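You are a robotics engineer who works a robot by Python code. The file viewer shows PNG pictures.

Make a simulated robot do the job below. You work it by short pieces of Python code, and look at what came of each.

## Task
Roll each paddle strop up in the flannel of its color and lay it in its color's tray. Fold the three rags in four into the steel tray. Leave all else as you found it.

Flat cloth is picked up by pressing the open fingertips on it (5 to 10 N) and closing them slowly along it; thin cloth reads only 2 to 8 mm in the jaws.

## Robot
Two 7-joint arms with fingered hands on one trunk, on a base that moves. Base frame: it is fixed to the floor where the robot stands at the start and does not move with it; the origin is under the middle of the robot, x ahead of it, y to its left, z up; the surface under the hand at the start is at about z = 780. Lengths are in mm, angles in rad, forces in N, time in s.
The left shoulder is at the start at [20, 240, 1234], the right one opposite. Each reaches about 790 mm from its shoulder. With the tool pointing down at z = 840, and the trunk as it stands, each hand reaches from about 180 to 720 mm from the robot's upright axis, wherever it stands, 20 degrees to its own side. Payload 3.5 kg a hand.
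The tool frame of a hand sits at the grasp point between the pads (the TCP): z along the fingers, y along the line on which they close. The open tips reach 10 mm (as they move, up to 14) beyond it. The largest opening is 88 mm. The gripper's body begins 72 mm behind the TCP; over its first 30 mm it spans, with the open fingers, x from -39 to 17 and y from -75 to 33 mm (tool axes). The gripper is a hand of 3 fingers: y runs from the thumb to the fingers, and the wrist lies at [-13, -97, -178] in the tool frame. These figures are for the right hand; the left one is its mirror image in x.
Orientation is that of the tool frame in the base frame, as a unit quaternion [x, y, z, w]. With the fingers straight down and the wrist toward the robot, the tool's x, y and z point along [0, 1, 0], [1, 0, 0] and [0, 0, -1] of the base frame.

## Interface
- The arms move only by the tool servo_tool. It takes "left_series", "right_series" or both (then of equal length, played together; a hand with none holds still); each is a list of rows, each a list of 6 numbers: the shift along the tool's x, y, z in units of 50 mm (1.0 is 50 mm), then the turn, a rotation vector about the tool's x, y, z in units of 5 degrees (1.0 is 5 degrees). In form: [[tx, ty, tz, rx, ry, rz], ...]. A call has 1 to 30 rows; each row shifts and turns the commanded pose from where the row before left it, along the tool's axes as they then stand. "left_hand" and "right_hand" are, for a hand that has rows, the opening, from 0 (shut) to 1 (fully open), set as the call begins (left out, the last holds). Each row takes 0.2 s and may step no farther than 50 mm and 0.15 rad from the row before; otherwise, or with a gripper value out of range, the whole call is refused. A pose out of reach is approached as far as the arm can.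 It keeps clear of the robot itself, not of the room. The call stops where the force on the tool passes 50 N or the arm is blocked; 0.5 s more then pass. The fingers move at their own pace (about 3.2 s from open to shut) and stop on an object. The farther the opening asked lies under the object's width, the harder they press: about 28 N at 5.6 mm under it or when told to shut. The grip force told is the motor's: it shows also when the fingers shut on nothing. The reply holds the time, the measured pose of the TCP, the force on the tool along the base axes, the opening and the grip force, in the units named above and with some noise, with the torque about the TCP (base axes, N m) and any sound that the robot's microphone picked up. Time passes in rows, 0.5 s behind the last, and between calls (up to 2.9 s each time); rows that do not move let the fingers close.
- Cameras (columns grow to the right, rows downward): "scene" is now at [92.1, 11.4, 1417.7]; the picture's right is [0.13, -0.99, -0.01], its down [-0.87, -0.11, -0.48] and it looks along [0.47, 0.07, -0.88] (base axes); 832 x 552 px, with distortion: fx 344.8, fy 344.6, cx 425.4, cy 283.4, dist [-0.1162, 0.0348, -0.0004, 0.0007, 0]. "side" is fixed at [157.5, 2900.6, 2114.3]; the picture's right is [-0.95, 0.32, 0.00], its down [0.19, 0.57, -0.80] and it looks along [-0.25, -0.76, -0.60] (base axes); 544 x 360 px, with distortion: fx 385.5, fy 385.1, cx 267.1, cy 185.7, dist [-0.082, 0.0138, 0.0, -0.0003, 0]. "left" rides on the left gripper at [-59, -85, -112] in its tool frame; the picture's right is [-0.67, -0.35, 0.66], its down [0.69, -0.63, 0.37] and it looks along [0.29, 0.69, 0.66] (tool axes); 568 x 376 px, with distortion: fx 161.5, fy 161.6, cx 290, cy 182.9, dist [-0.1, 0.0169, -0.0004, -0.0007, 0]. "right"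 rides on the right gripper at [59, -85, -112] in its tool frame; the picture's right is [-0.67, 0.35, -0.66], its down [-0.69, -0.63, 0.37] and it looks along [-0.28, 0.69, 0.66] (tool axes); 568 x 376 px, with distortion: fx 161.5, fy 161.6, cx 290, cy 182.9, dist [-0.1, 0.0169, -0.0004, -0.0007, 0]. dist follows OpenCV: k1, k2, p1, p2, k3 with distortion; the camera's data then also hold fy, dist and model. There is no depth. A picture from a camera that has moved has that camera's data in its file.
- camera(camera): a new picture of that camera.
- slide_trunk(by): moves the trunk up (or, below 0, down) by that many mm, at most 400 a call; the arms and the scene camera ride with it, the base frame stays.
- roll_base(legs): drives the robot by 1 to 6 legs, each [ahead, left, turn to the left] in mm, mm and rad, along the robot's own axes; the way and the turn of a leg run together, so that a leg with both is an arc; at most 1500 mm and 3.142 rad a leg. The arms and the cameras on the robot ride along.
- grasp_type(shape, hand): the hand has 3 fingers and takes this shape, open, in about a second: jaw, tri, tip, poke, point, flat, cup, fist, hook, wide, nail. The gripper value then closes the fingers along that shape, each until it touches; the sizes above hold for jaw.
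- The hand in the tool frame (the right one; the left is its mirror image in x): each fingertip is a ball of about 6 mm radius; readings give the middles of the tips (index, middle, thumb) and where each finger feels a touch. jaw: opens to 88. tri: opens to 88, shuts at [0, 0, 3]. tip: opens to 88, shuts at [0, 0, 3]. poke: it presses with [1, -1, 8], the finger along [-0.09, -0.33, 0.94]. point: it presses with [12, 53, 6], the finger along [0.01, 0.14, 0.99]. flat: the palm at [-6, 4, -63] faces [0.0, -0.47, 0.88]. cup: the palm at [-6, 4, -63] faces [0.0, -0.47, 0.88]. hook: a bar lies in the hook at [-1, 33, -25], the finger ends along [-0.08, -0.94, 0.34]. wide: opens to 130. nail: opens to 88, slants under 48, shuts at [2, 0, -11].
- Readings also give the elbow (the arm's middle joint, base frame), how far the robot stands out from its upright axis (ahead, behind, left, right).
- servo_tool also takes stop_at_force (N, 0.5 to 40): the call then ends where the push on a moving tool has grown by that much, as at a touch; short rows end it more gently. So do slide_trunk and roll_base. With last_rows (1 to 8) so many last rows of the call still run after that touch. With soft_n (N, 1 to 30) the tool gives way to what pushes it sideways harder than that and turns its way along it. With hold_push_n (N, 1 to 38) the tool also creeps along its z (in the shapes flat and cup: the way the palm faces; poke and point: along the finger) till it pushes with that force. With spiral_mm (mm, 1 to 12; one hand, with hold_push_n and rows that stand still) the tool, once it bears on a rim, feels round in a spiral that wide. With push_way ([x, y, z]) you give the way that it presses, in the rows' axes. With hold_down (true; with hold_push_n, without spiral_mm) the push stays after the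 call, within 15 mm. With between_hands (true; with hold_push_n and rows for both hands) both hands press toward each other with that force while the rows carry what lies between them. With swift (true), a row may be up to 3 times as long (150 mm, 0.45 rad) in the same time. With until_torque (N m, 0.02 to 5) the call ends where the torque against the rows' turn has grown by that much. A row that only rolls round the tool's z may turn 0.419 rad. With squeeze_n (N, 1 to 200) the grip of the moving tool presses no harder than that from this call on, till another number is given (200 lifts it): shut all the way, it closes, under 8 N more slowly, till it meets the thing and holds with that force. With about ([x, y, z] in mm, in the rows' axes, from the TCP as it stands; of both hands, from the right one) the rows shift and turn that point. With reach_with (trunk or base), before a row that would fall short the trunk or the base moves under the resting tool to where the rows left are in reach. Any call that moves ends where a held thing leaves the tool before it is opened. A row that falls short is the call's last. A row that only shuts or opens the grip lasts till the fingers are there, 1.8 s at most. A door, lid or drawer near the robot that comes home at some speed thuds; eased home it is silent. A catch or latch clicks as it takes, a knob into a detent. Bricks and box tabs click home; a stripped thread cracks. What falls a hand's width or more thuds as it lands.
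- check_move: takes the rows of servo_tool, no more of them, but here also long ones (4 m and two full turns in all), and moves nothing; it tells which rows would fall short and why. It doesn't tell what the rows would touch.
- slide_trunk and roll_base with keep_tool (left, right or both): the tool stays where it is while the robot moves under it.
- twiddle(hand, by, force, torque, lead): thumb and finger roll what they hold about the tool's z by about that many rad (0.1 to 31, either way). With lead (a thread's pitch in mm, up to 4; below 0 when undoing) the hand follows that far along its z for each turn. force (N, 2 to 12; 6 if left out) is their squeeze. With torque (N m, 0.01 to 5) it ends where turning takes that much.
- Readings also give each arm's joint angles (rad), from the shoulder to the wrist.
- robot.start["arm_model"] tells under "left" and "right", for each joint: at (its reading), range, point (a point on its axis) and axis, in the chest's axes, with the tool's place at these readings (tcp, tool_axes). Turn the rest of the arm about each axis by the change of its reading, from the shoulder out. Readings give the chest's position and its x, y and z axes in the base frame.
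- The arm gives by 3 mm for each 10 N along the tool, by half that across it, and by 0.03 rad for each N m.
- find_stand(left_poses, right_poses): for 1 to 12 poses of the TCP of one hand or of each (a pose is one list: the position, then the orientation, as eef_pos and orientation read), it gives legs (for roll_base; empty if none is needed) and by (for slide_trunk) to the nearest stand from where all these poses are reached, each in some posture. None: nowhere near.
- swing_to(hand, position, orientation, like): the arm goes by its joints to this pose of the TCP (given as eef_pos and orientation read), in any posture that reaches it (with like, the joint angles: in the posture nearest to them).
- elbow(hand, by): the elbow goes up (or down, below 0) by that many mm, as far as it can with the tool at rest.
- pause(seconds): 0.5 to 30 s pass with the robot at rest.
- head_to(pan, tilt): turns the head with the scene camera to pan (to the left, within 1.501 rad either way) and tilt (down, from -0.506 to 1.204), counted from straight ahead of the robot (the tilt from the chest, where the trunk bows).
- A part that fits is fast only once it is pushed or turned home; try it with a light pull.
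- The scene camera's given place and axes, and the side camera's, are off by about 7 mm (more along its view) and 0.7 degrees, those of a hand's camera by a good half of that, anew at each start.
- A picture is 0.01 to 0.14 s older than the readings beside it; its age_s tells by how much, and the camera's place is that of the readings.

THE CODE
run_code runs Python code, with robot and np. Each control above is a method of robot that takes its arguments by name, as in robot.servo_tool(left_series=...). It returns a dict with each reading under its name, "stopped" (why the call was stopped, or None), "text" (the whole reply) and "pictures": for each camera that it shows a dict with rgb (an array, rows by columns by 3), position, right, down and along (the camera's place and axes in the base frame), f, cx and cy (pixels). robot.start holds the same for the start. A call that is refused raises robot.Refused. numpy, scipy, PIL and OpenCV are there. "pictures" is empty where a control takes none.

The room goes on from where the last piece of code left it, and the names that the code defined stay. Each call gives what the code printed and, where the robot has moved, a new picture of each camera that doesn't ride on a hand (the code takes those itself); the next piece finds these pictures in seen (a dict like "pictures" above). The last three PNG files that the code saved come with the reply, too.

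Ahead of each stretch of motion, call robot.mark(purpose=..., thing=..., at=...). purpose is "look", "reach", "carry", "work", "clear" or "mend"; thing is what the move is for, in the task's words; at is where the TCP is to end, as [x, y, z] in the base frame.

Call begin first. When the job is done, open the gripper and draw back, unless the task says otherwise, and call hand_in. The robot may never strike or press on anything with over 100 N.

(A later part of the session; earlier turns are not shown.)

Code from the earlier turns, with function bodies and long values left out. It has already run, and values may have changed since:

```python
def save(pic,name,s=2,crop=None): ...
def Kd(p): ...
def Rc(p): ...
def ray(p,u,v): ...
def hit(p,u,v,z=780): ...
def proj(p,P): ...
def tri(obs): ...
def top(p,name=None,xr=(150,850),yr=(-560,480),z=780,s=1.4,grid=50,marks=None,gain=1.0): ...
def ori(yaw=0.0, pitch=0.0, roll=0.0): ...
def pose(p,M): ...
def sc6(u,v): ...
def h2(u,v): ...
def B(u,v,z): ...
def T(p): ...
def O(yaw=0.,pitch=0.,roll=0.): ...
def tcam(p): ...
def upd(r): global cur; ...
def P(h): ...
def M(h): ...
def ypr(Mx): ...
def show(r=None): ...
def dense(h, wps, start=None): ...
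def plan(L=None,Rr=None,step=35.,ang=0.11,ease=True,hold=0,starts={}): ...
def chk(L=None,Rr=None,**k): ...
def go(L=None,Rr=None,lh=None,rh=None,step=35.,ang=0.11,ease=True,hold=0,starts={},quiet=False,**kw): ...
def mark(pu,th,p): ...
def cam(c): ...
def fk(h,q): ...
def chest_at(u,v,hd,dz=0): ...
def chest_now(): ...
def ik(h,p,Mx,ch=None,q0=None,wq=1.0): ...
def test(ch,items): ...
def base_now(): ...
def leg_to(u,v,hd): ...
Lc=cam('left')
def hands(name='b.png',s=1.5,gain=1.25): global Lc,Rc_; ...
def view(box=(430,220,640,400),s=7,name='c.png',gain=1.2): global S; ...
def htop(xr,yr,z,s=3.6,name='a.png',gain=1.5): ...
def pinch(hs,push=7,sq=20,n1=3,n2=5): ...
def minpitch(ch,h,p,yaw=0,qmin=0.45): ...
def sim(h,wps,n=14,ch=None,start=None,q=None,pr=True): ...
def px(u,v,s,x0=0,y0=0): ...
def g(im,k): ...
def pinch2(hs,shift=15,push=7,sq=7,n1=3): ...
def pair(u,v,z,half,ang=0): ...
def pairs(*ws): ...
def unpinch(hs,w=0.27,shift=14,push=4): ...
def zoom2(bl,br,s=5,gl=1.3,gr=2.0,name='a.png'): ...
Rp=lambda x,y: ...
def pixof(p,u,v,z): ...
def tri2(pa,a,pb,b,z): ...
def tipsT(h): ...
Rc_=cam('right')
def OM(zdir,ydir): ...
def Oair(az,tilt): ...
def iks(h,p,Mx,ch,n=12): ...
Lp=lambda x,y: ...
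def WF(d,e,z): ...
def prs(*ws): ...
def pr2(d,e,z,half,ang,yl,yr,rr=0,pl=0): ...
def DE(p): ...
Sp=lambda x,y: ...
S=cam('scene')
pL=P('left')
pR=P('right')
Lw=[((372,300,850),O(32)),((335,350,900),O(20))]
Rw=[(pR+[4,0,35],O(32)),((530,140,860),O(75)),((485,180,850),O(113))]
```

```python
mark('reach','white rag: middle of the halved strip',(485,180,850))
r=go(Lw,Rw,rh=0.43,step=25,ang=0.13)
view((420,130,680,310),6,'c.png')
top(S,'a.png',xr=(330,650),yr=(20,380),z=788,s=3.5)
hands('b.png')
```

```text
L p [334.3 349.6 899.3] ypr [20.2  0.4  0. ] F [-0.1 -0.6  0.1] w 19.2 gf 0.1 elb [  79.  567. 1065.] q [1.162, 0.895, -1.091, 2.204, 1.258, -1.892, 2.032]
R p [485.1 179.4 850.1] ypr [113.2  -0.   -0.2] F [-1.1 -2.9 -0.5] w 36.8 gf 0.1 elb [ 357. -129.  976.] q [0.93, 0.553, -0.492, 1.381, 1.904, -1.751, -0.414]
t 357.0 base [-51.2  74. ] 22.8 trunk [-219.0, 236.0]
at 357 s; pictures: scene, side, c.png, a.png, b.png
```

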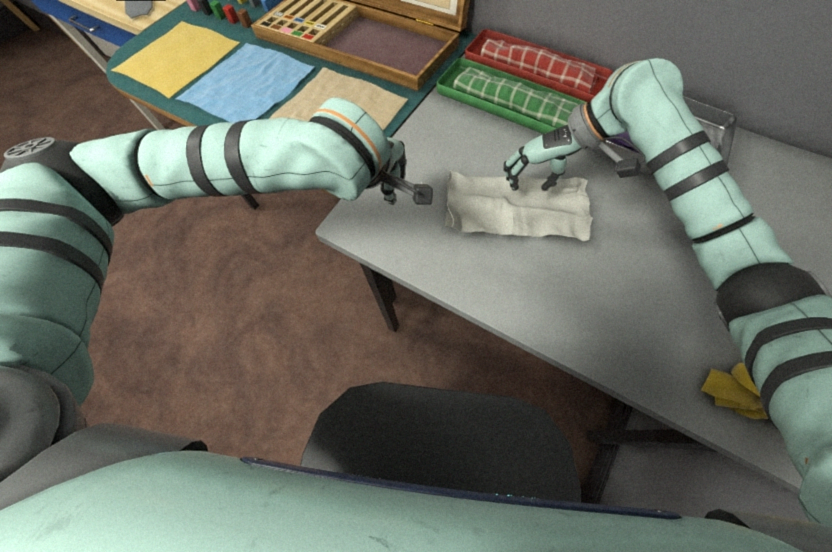

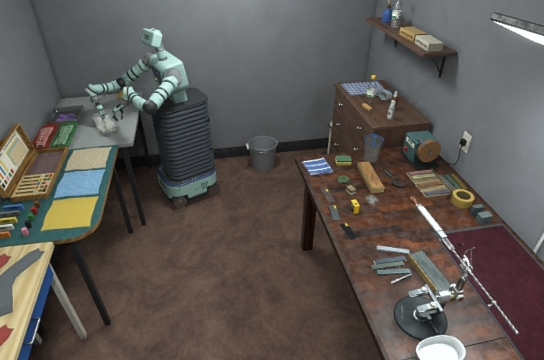

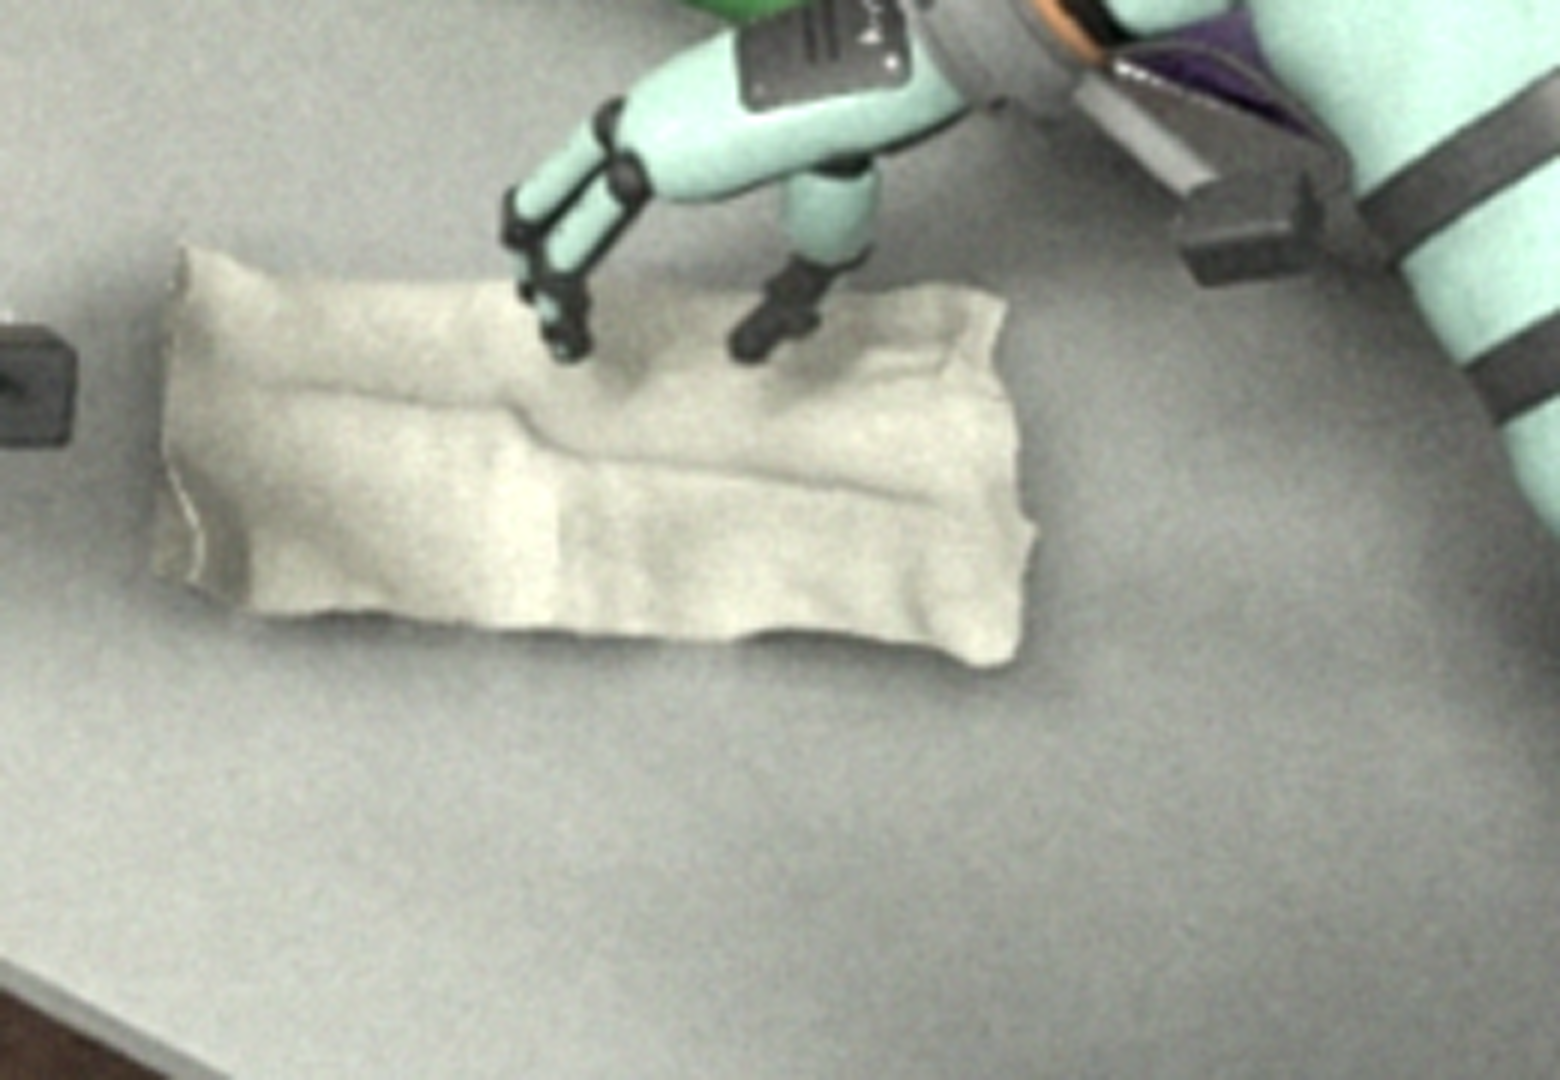

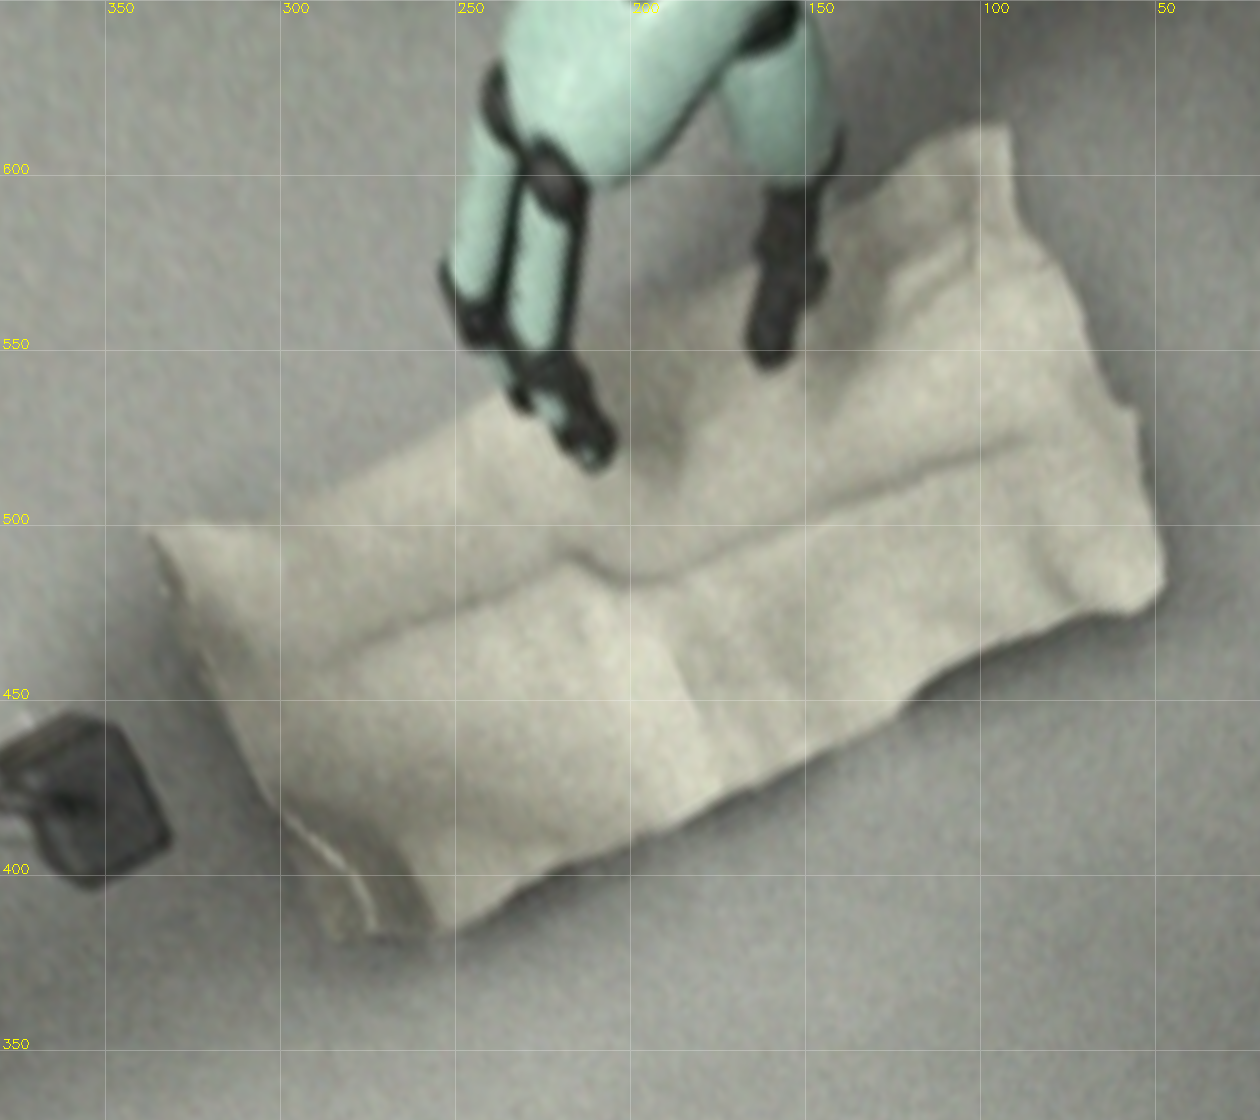

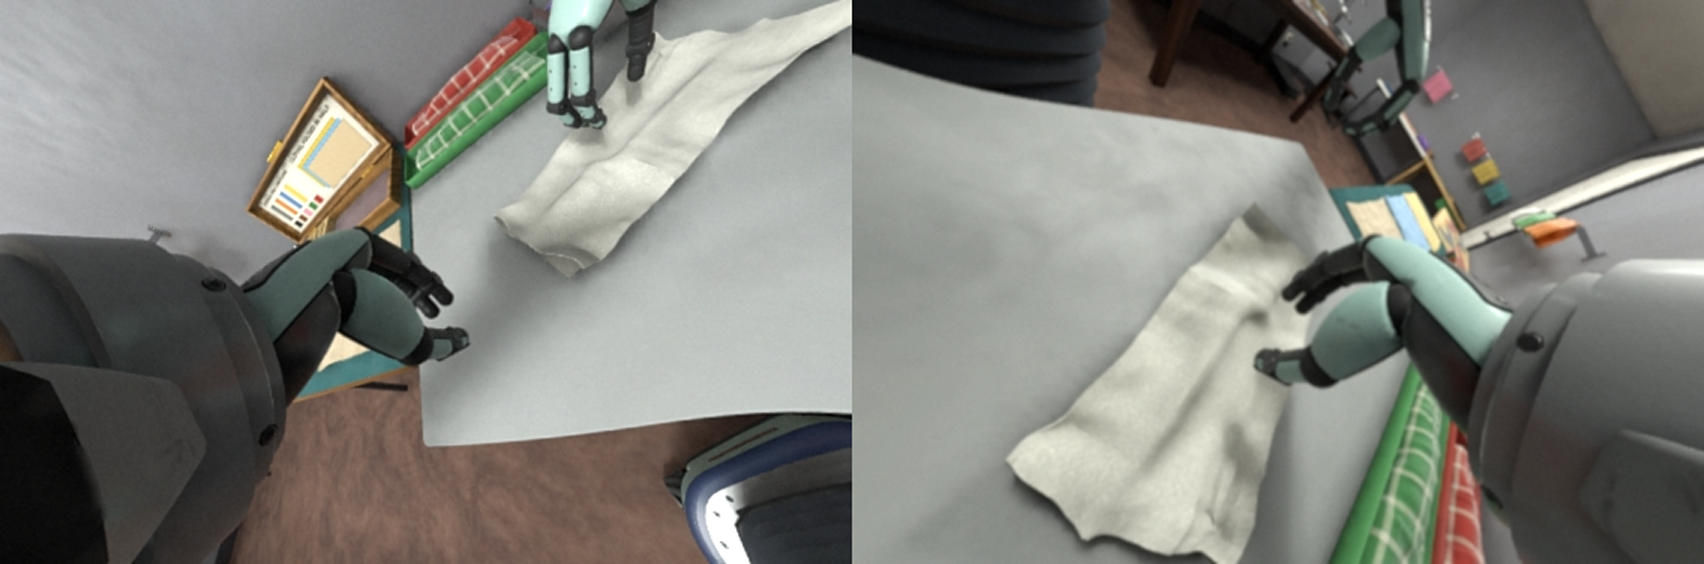

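```python
mark('reach','white rag: middle of the halved strip',(489,188,794))
r=go(None,[((489,188,812),O(114)),((489,188,794),O(114))],step=14,quiet=True)
mark('work','white rag: pinch the middle',(489,188,792))
pinch(['right'],push=8,sq=8,n2=7)
hands('b.png')
mark('work','white rag: lift to fold in four',(495,180,870))
r=go(None,[((489,188,820),O(114)),((492,184,865),O(108))],step=13)
view((420,100,680,280),6,'c.png')
hands('a.png')
```

```text
pressed [(array([488.5, 188.7, 791.3]), 6.4, 37.4)] None
shut [(array([488.5, 188.5, 792. ]), 8.2, 0.0, 8.0)] None
L p [333.9 349.2 900. ] ypr [20.2  0.4  0. ] F [0.4 0.1 1. ] w 19.2 gf 0.1 elb [  79.  567. 1065.] q [1.162, 0.895, -1.091, 2.204, 1.258, -1.894, 2.033]
R p [492.  183.7 862.4] ypr [108.    0.1   0.2] F [-1.7 -1.3 -0.3] w 0.0 gf 7.8 elb [ 359. -128.  980.] q [0.942, 0.557, -0.478, 1.395, 1.868, -1.728, -0.326]
t 365.1 base [-51.2  74. ] 22.8 trunk [-219.0, 235.0]
at 365 s; pictures: scene, side, b.png, c.png, a.png
```

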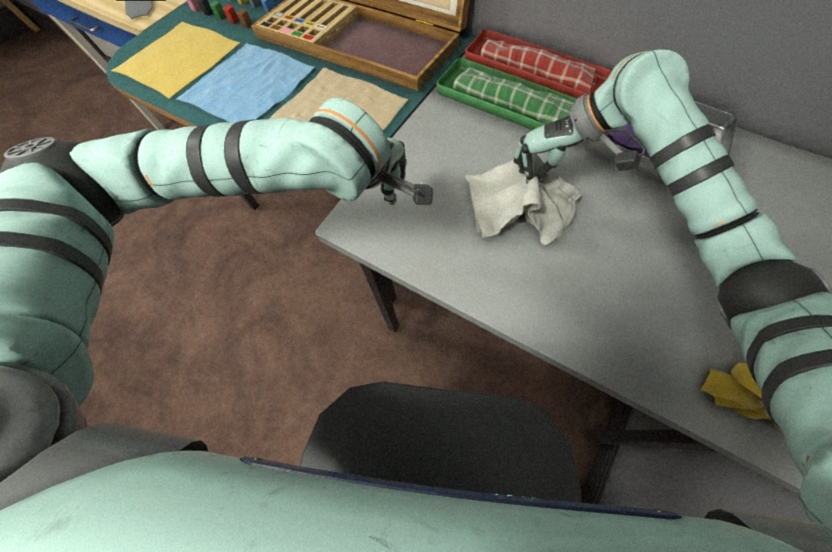

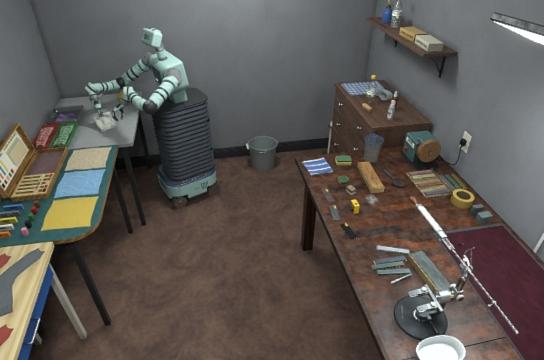

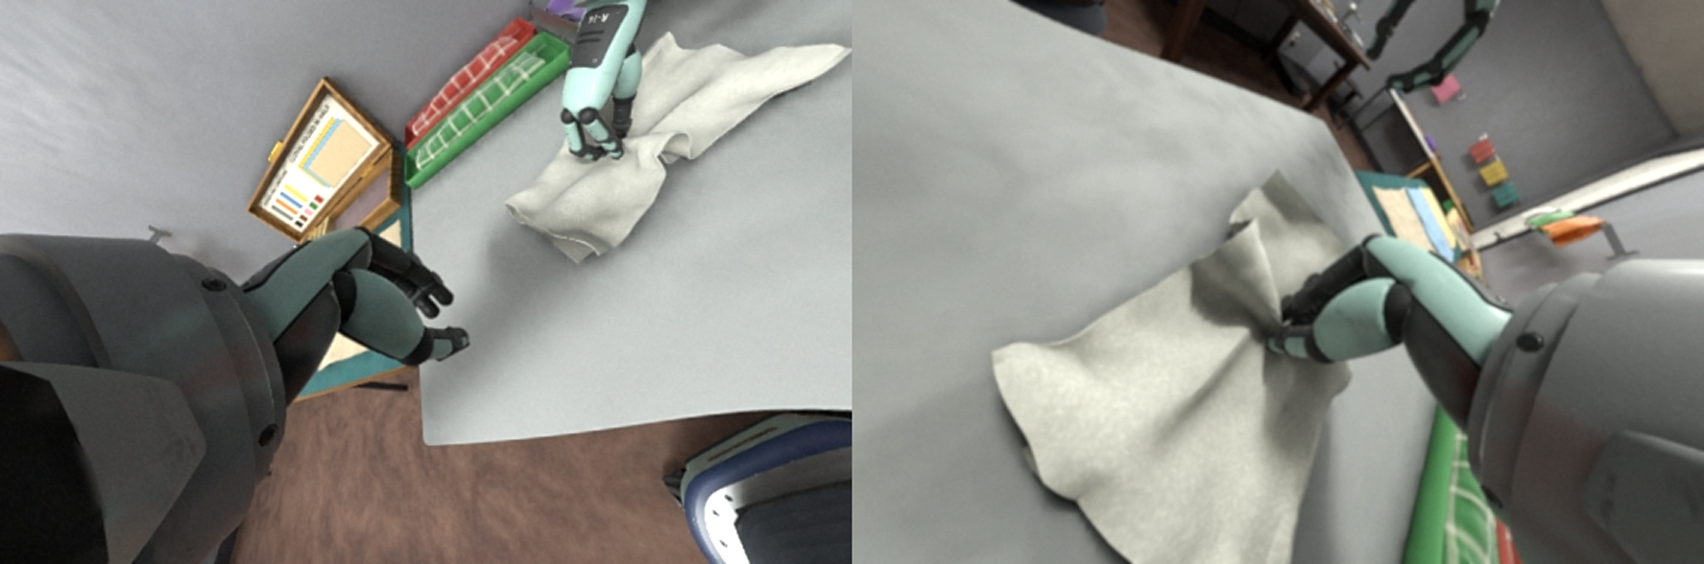

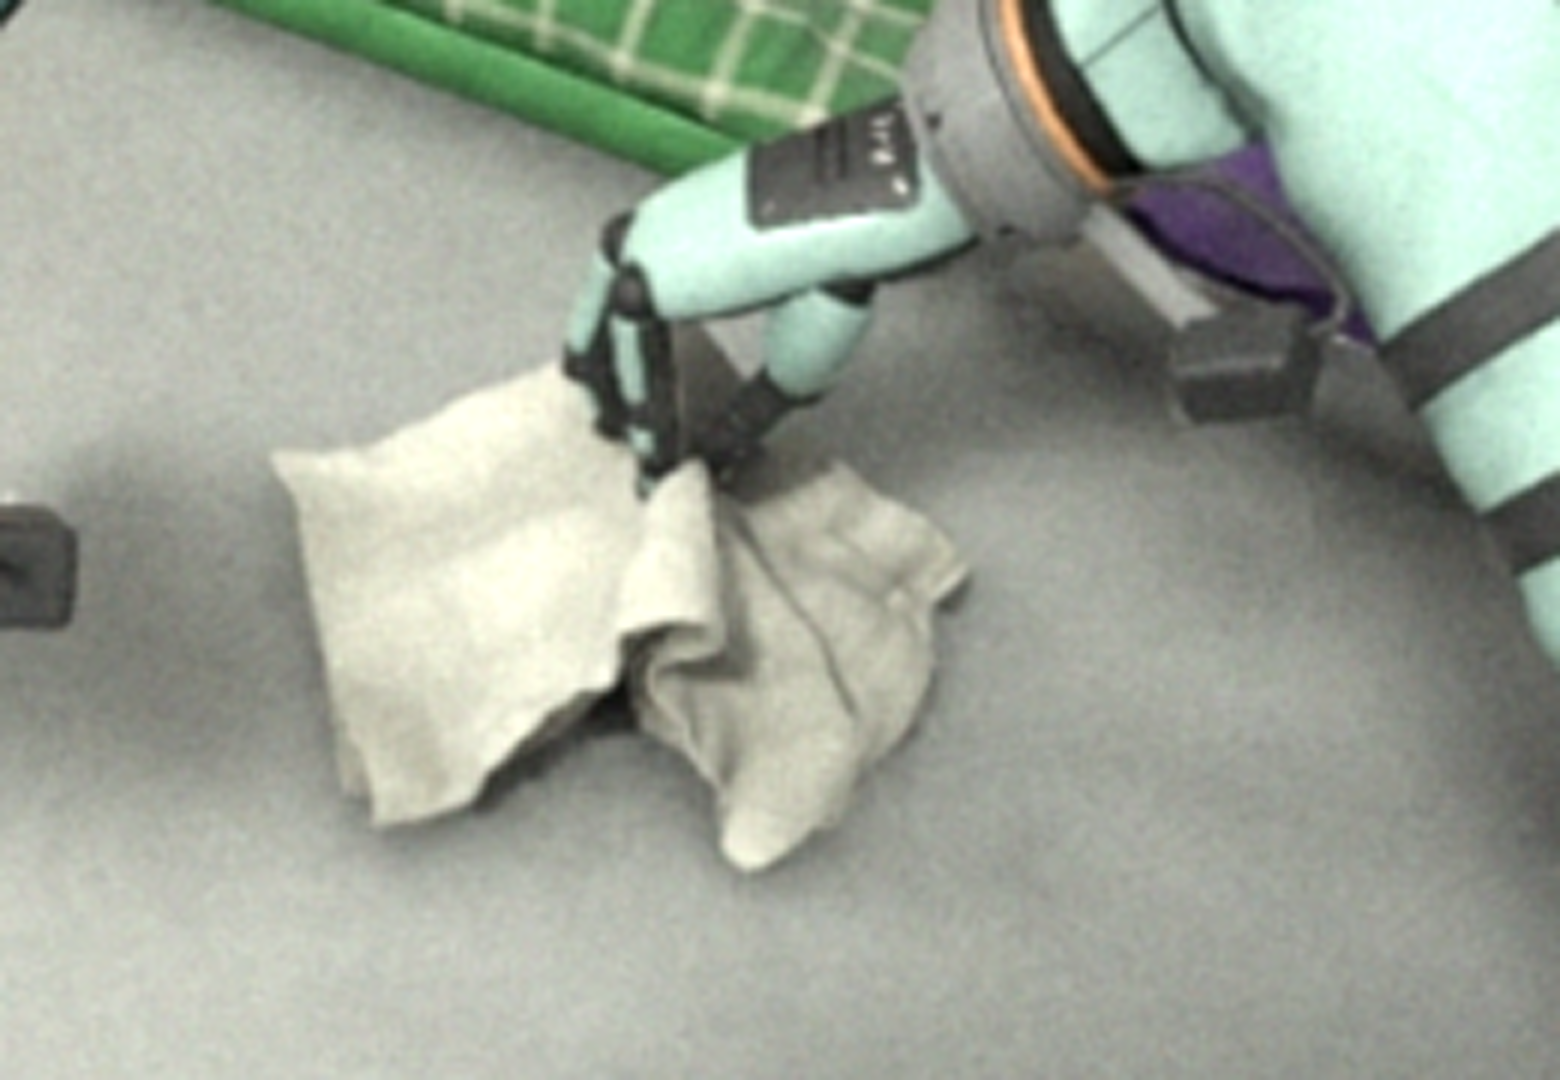

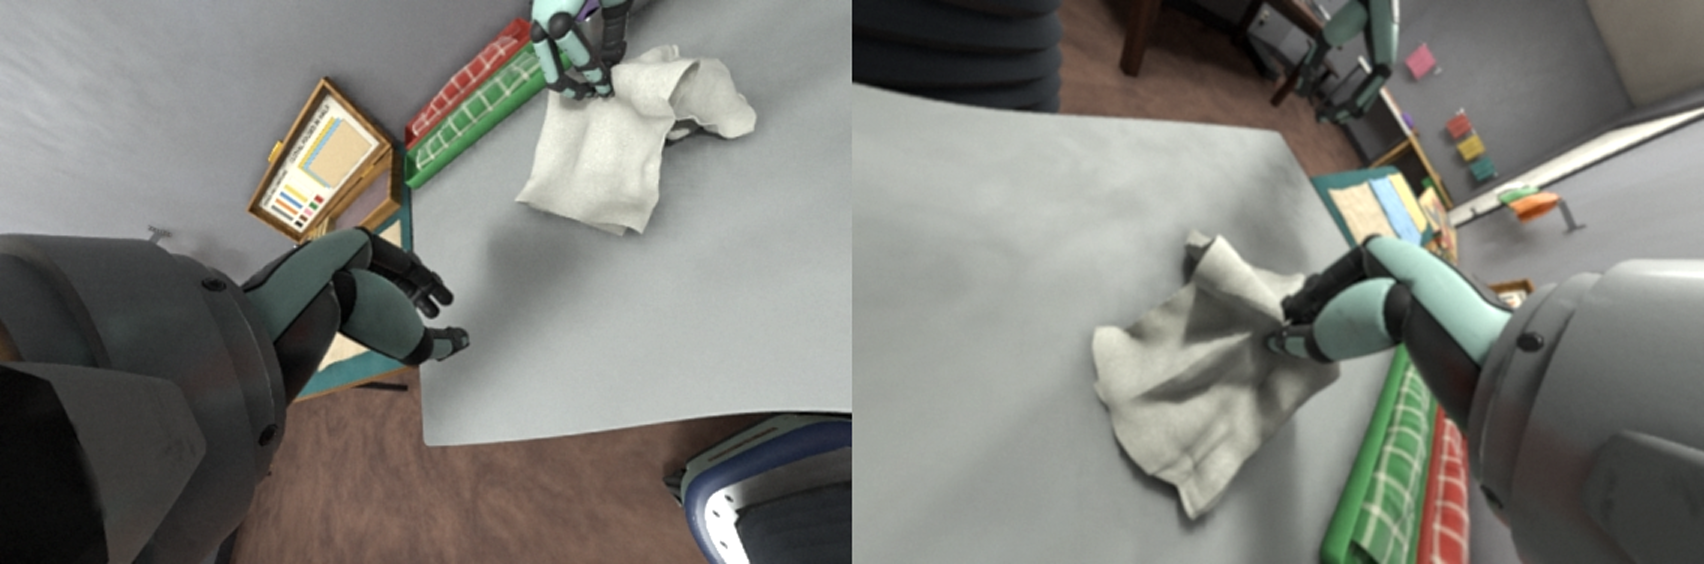

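```python
mark('carry','white rag: to the steel tray',(560,70,950))
Rw=[((500,172,915),O(95)),((525,130,948),O(55)),((560,70,950),O(10))]
r=go(None,Rw,step=22,ang=0.13)
view((500,100,760,280),6,'c.png')
hands('a.png')
```

```text
L p [334.1 349.  900. ] ypr [20.2  0.4  0. ] F [ 0.4 -0.3  0.5] w 19.2 gf 0.0 elb [  79.  567. 1065.] q [1.164, 0.895, -1.089, 2.204, 1.26, -1.895, 2.033]
R p [560.1  69.5 950.1] ypr [10.  -0.  -0.2] F [-2.4  0.2 -0.1] w 0.0 gf 8.4 elb [ 370. -214. 1031.] q [0.941, 0.897, -0.529, 1.885, 1.333, -2.012, 1.672]
t 368.5 base [-51.2  74. ] 22.8 trunk [-219.0, 235.0]
at 369 s; pictures: scene, side, c.png, a.png
```

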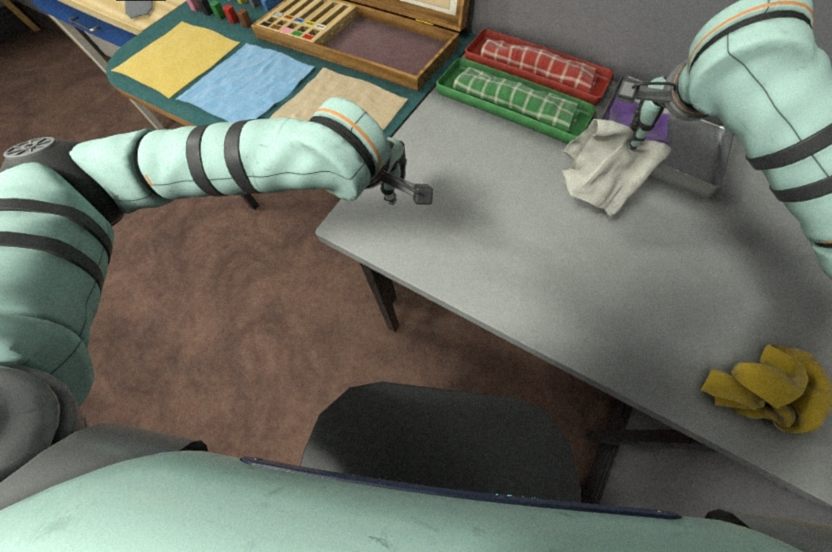

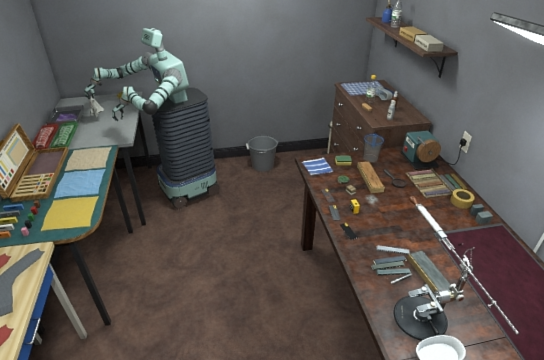

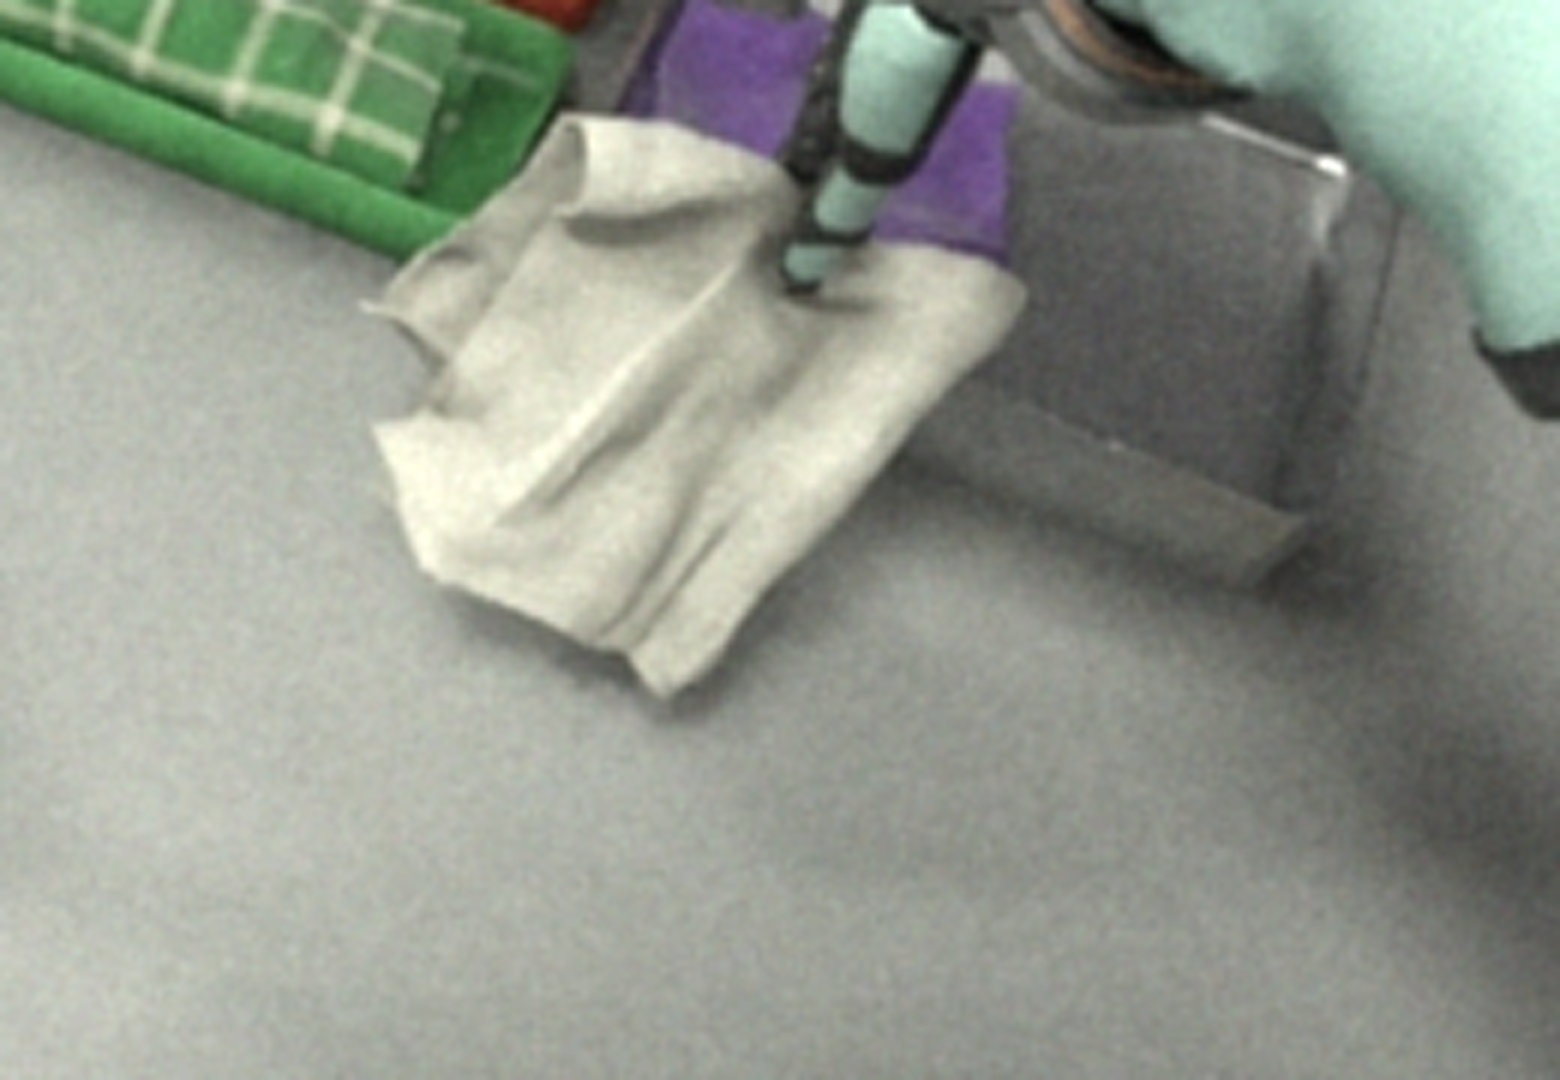

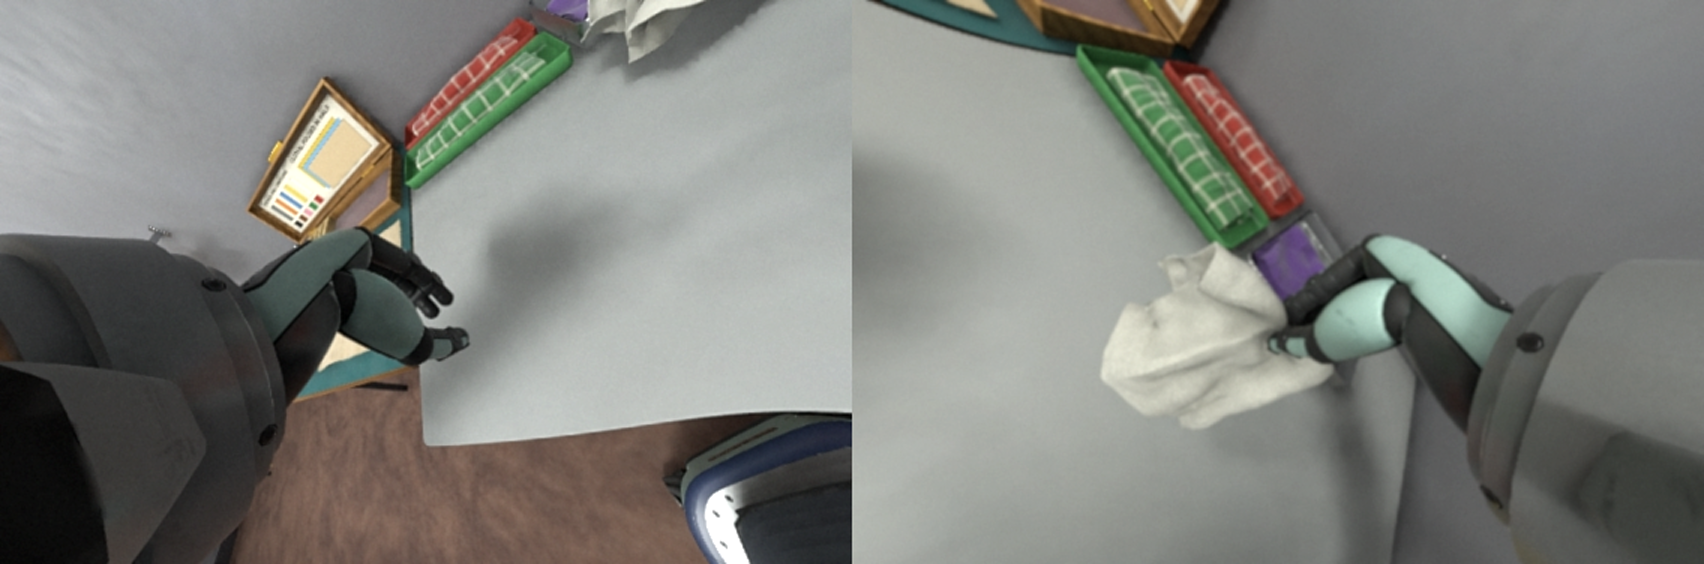

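```python
SY1=S
sd=cam('side'); save(sd['rgb'],'a.png',10,(50,60,140,140))
save(S['rgb'],'c.png',9,(690,330,832,445))
# corners of the hanging packet: scene vs right cam
def sz(x,y): return (S,500+x/6,100+y/6)
def rz(x,y): return (Rc_,(x-852)/1.5,y/1.5)
for n,a,b in [('nearR',sz(665,695),rz(1185,428)),('nearL',sz(375,428),rz(1125,305)),('mid',sz(425,570),rz(1102,372)),('farL',sz(362,303),rz(1160,265)),('topL',sz(560,120),rz(1215,243))]:
    print(n,tri([a,b]))
```

```text
nearR (array([500.2,  37.2, 847.8]), [0.47114850632774086, 0.47114850632774])
nearL (array([522.3, 139.4, 872.5]), [1.9802328440323056, 1.980232844032287])
mid (array([485.3, 111.7, 869.8]), [0.7581800542967262, 0.7581800542967557])
farL (array([564.7, 155.2, 870.9]), [5.830223791293499, 5.830223791293562])
topL (array([550.4, 130.6, 960.8]), [3.014442048046058, 3.014442048046121])
at 369 s; pictures: a.png, c.png
```

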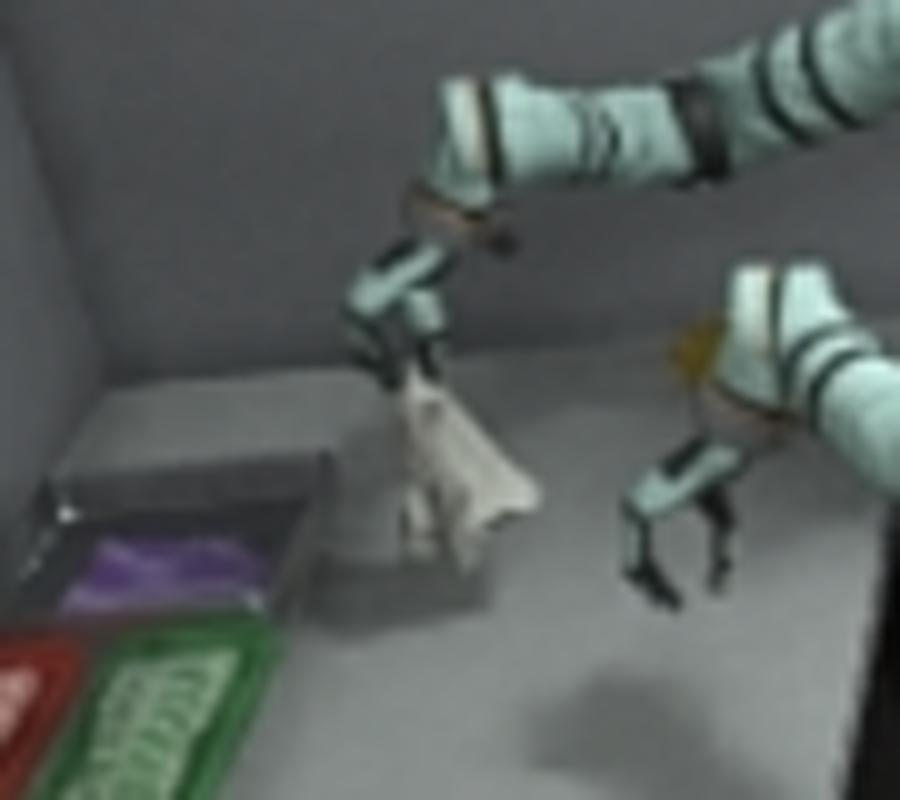

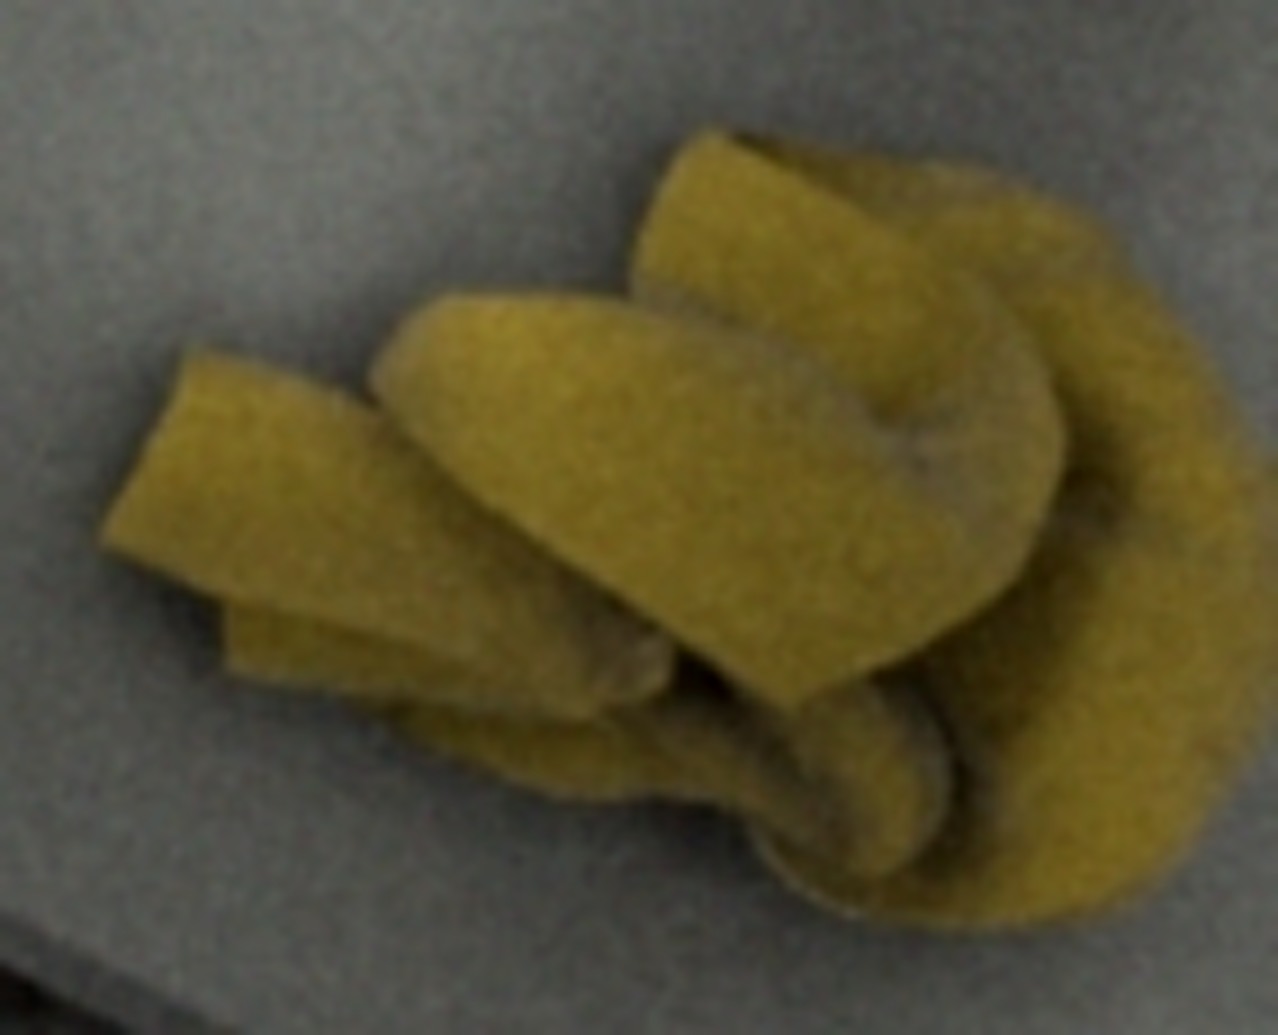

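```python
mark('carry','white rag: to the steel tray',(630,-60,940))
r=go(None,[((600,0,948),O(3,4)),((630,-60,940),O(0,8))],step=28,quiet=True)
r=upd(robot.roll_base(legs=[leg_to(31,178,24)],keep_tool='right')); show(r)
bu,bv,bh=base_now()
v=-64
Rw=[((715,v,915),O(0,21)),((795,v,868),O(0,16)),((822,v,835),O(0,13))]
print(chk(None,Rw+[((836,v,807),O(0,12))]))
view((520,120,800,310),5.5,'c.png')
hands('a.png')
```

```text
L p [410.  461.1 899.9] ypr [21.5  0.3  0.1] F [0.9 0.3 0.7] w 19.2 gf 0.1 elb [ 149.  674. 1065.] q [1.162, 0.895, -1.089, 2.201, 1.258, -1.89, 2.03]
R p [629.3 -58.5 939.2] ypr [0.1 8.  0.1] F [ 0.1 -2.1  1. ] w 0.0 gf 8.0 elb [ 314. -286. 1086.] q [-0.019, 1.398, 0.155, 2.133, 1.164, -1.419, 1.449]
t 374.8 base [ 30.5 175.1] 24.2 trunk [-219.0, 236.0]
every row is in reach
right fingertips at the last pose, as now bent (base frame): [[822.0, -171.0, 805.0], [825.0, -184.0, 805.0], [811.0, -176.0, 802.0]]
at 376 s; pictures: scene, side, c.png, a.png
```

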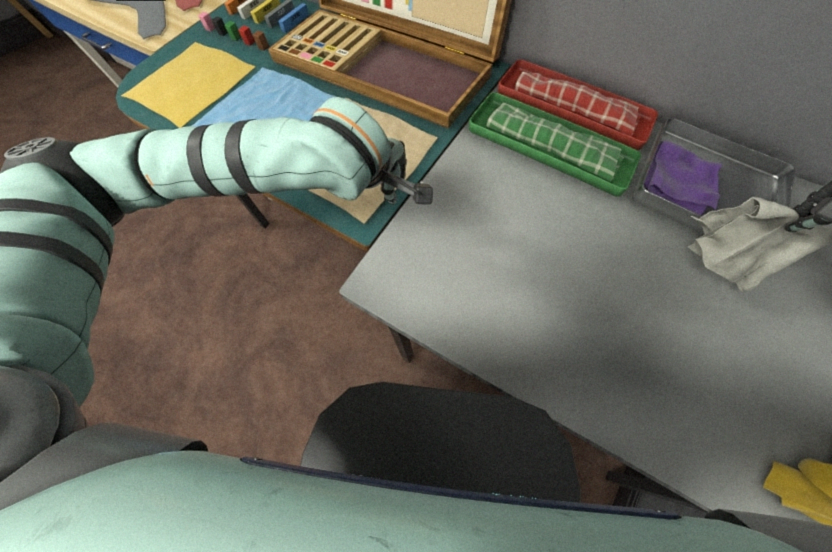

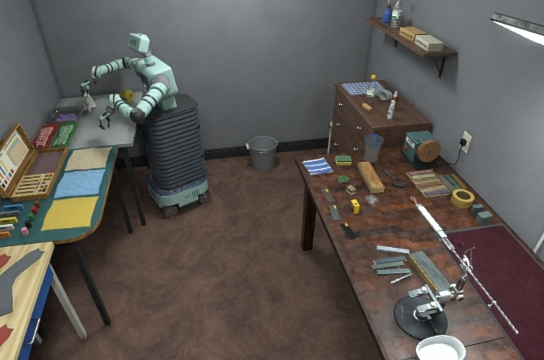

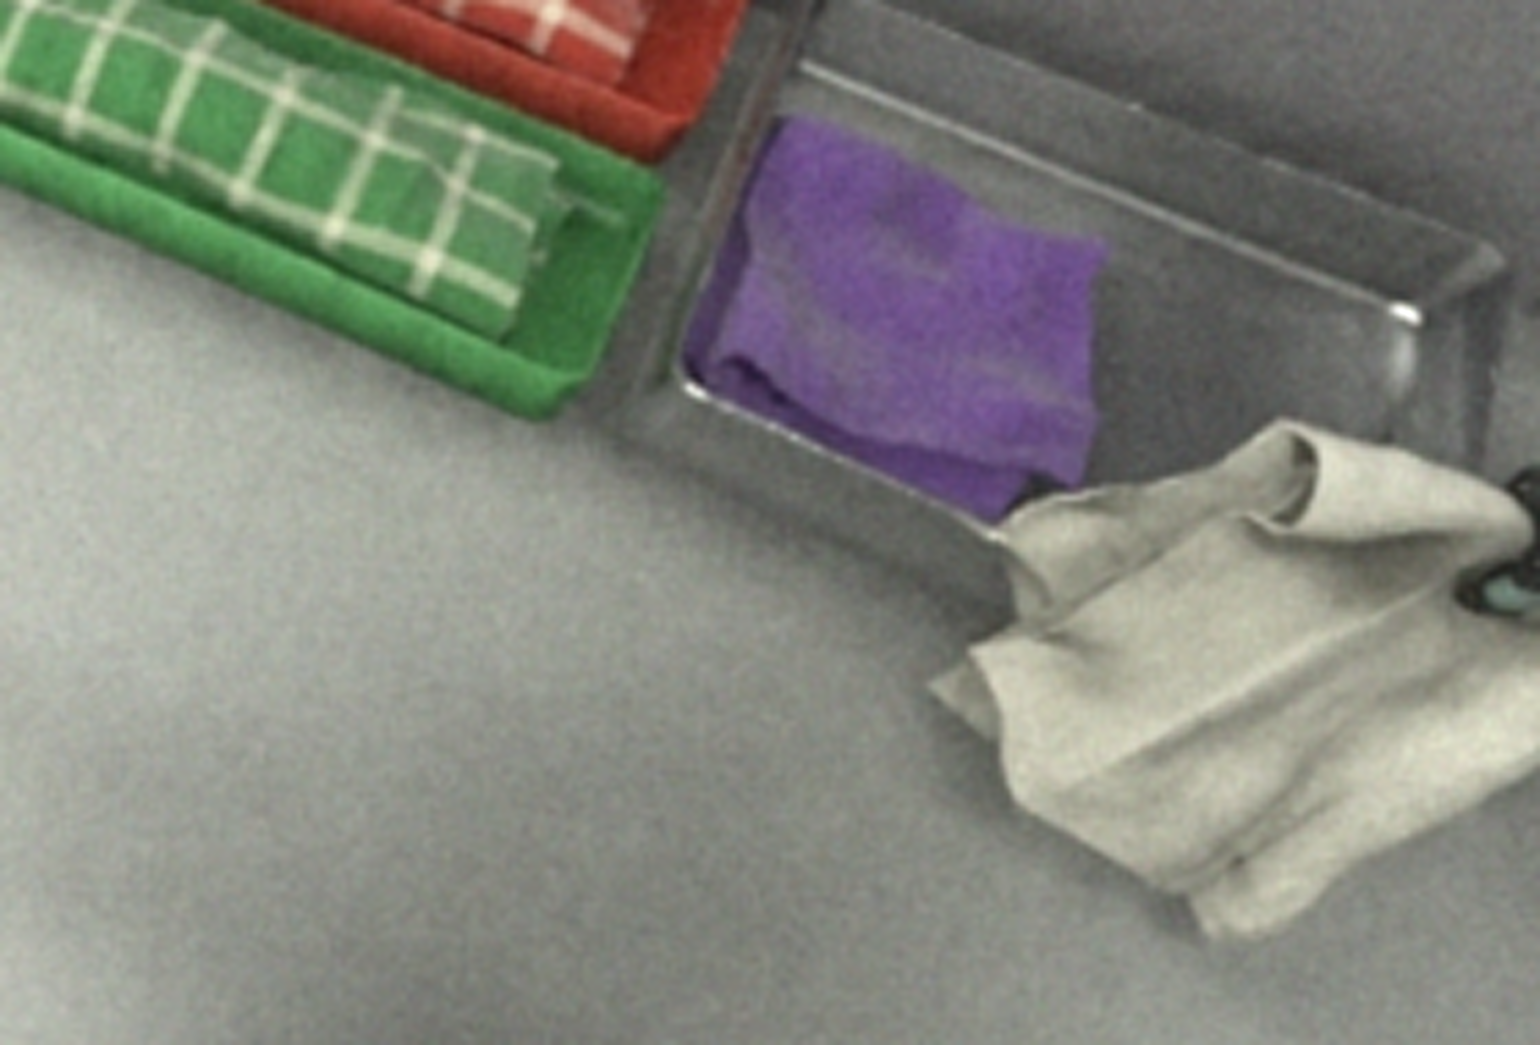

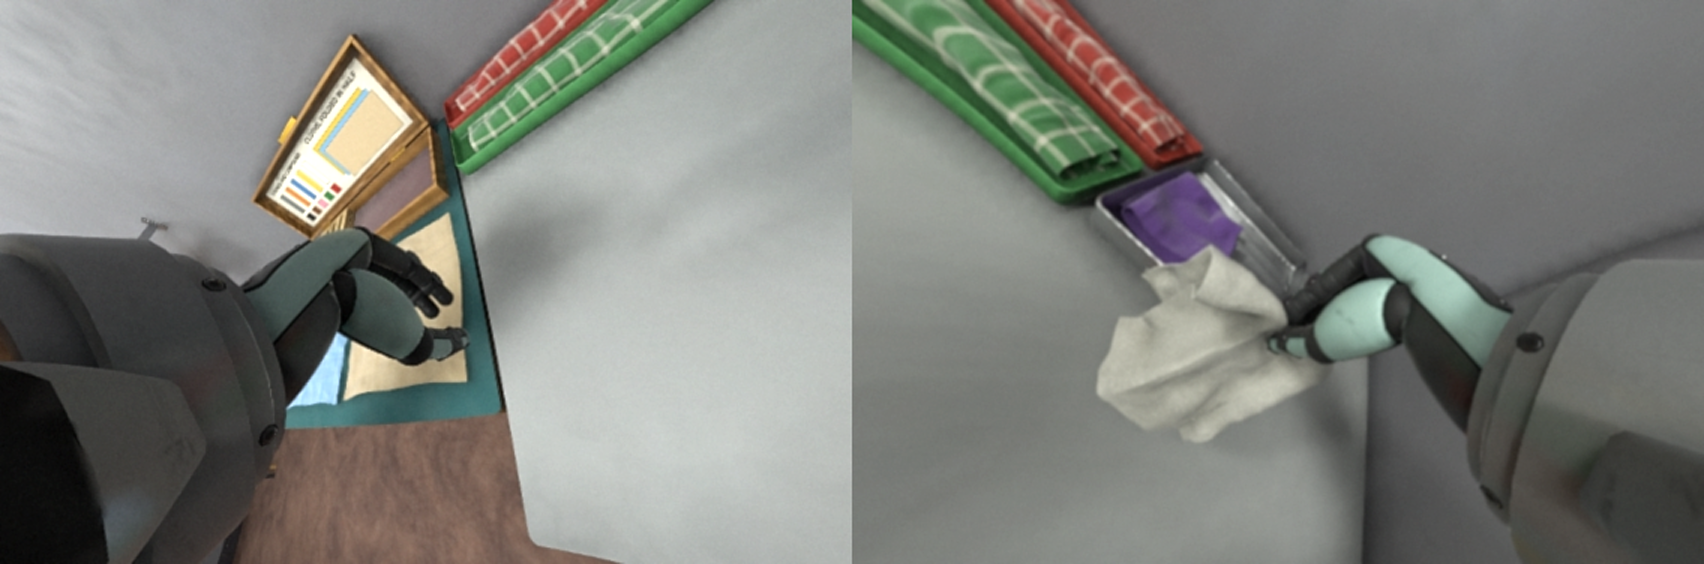

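```python
v=-67
mark('carry','white rag: into the steel tray',(836,v,807))
r=go(None,[((715,v,915),O(0,21)),((790,v,870),O(0,16)),((820,v,838),O(0,13))],step=22)
view((600,100,832,270),6.5,'c.png')
hands('a.png')
```

```text
L p [409.6 461.  900.1] ypr [21.5  0.3  0.1] F [0.9 0.3 0.7] w 19.2 gf 0.0 elb [ 149.  674. 1065.] q [1.162, 0.895, -1.091, 2.204, 1.26, -1.894, 2.033]
R p [819.4 -67.1 838.9] ypr [-0.  13.2 -0.1] F [-3.3 -1.9  1.2] w 0.0 gf 8.1 elb [ 410. -173. 1009.] q [0.621, 1.021, -0.304, 1.183, 0.85, -0.915, 0.855]
t 379.2 base [ 30.5 175.1] 24.2 trunk [-219.0, 236.0]
at 379 s; pictures: scene, side, c.png, a.png
```

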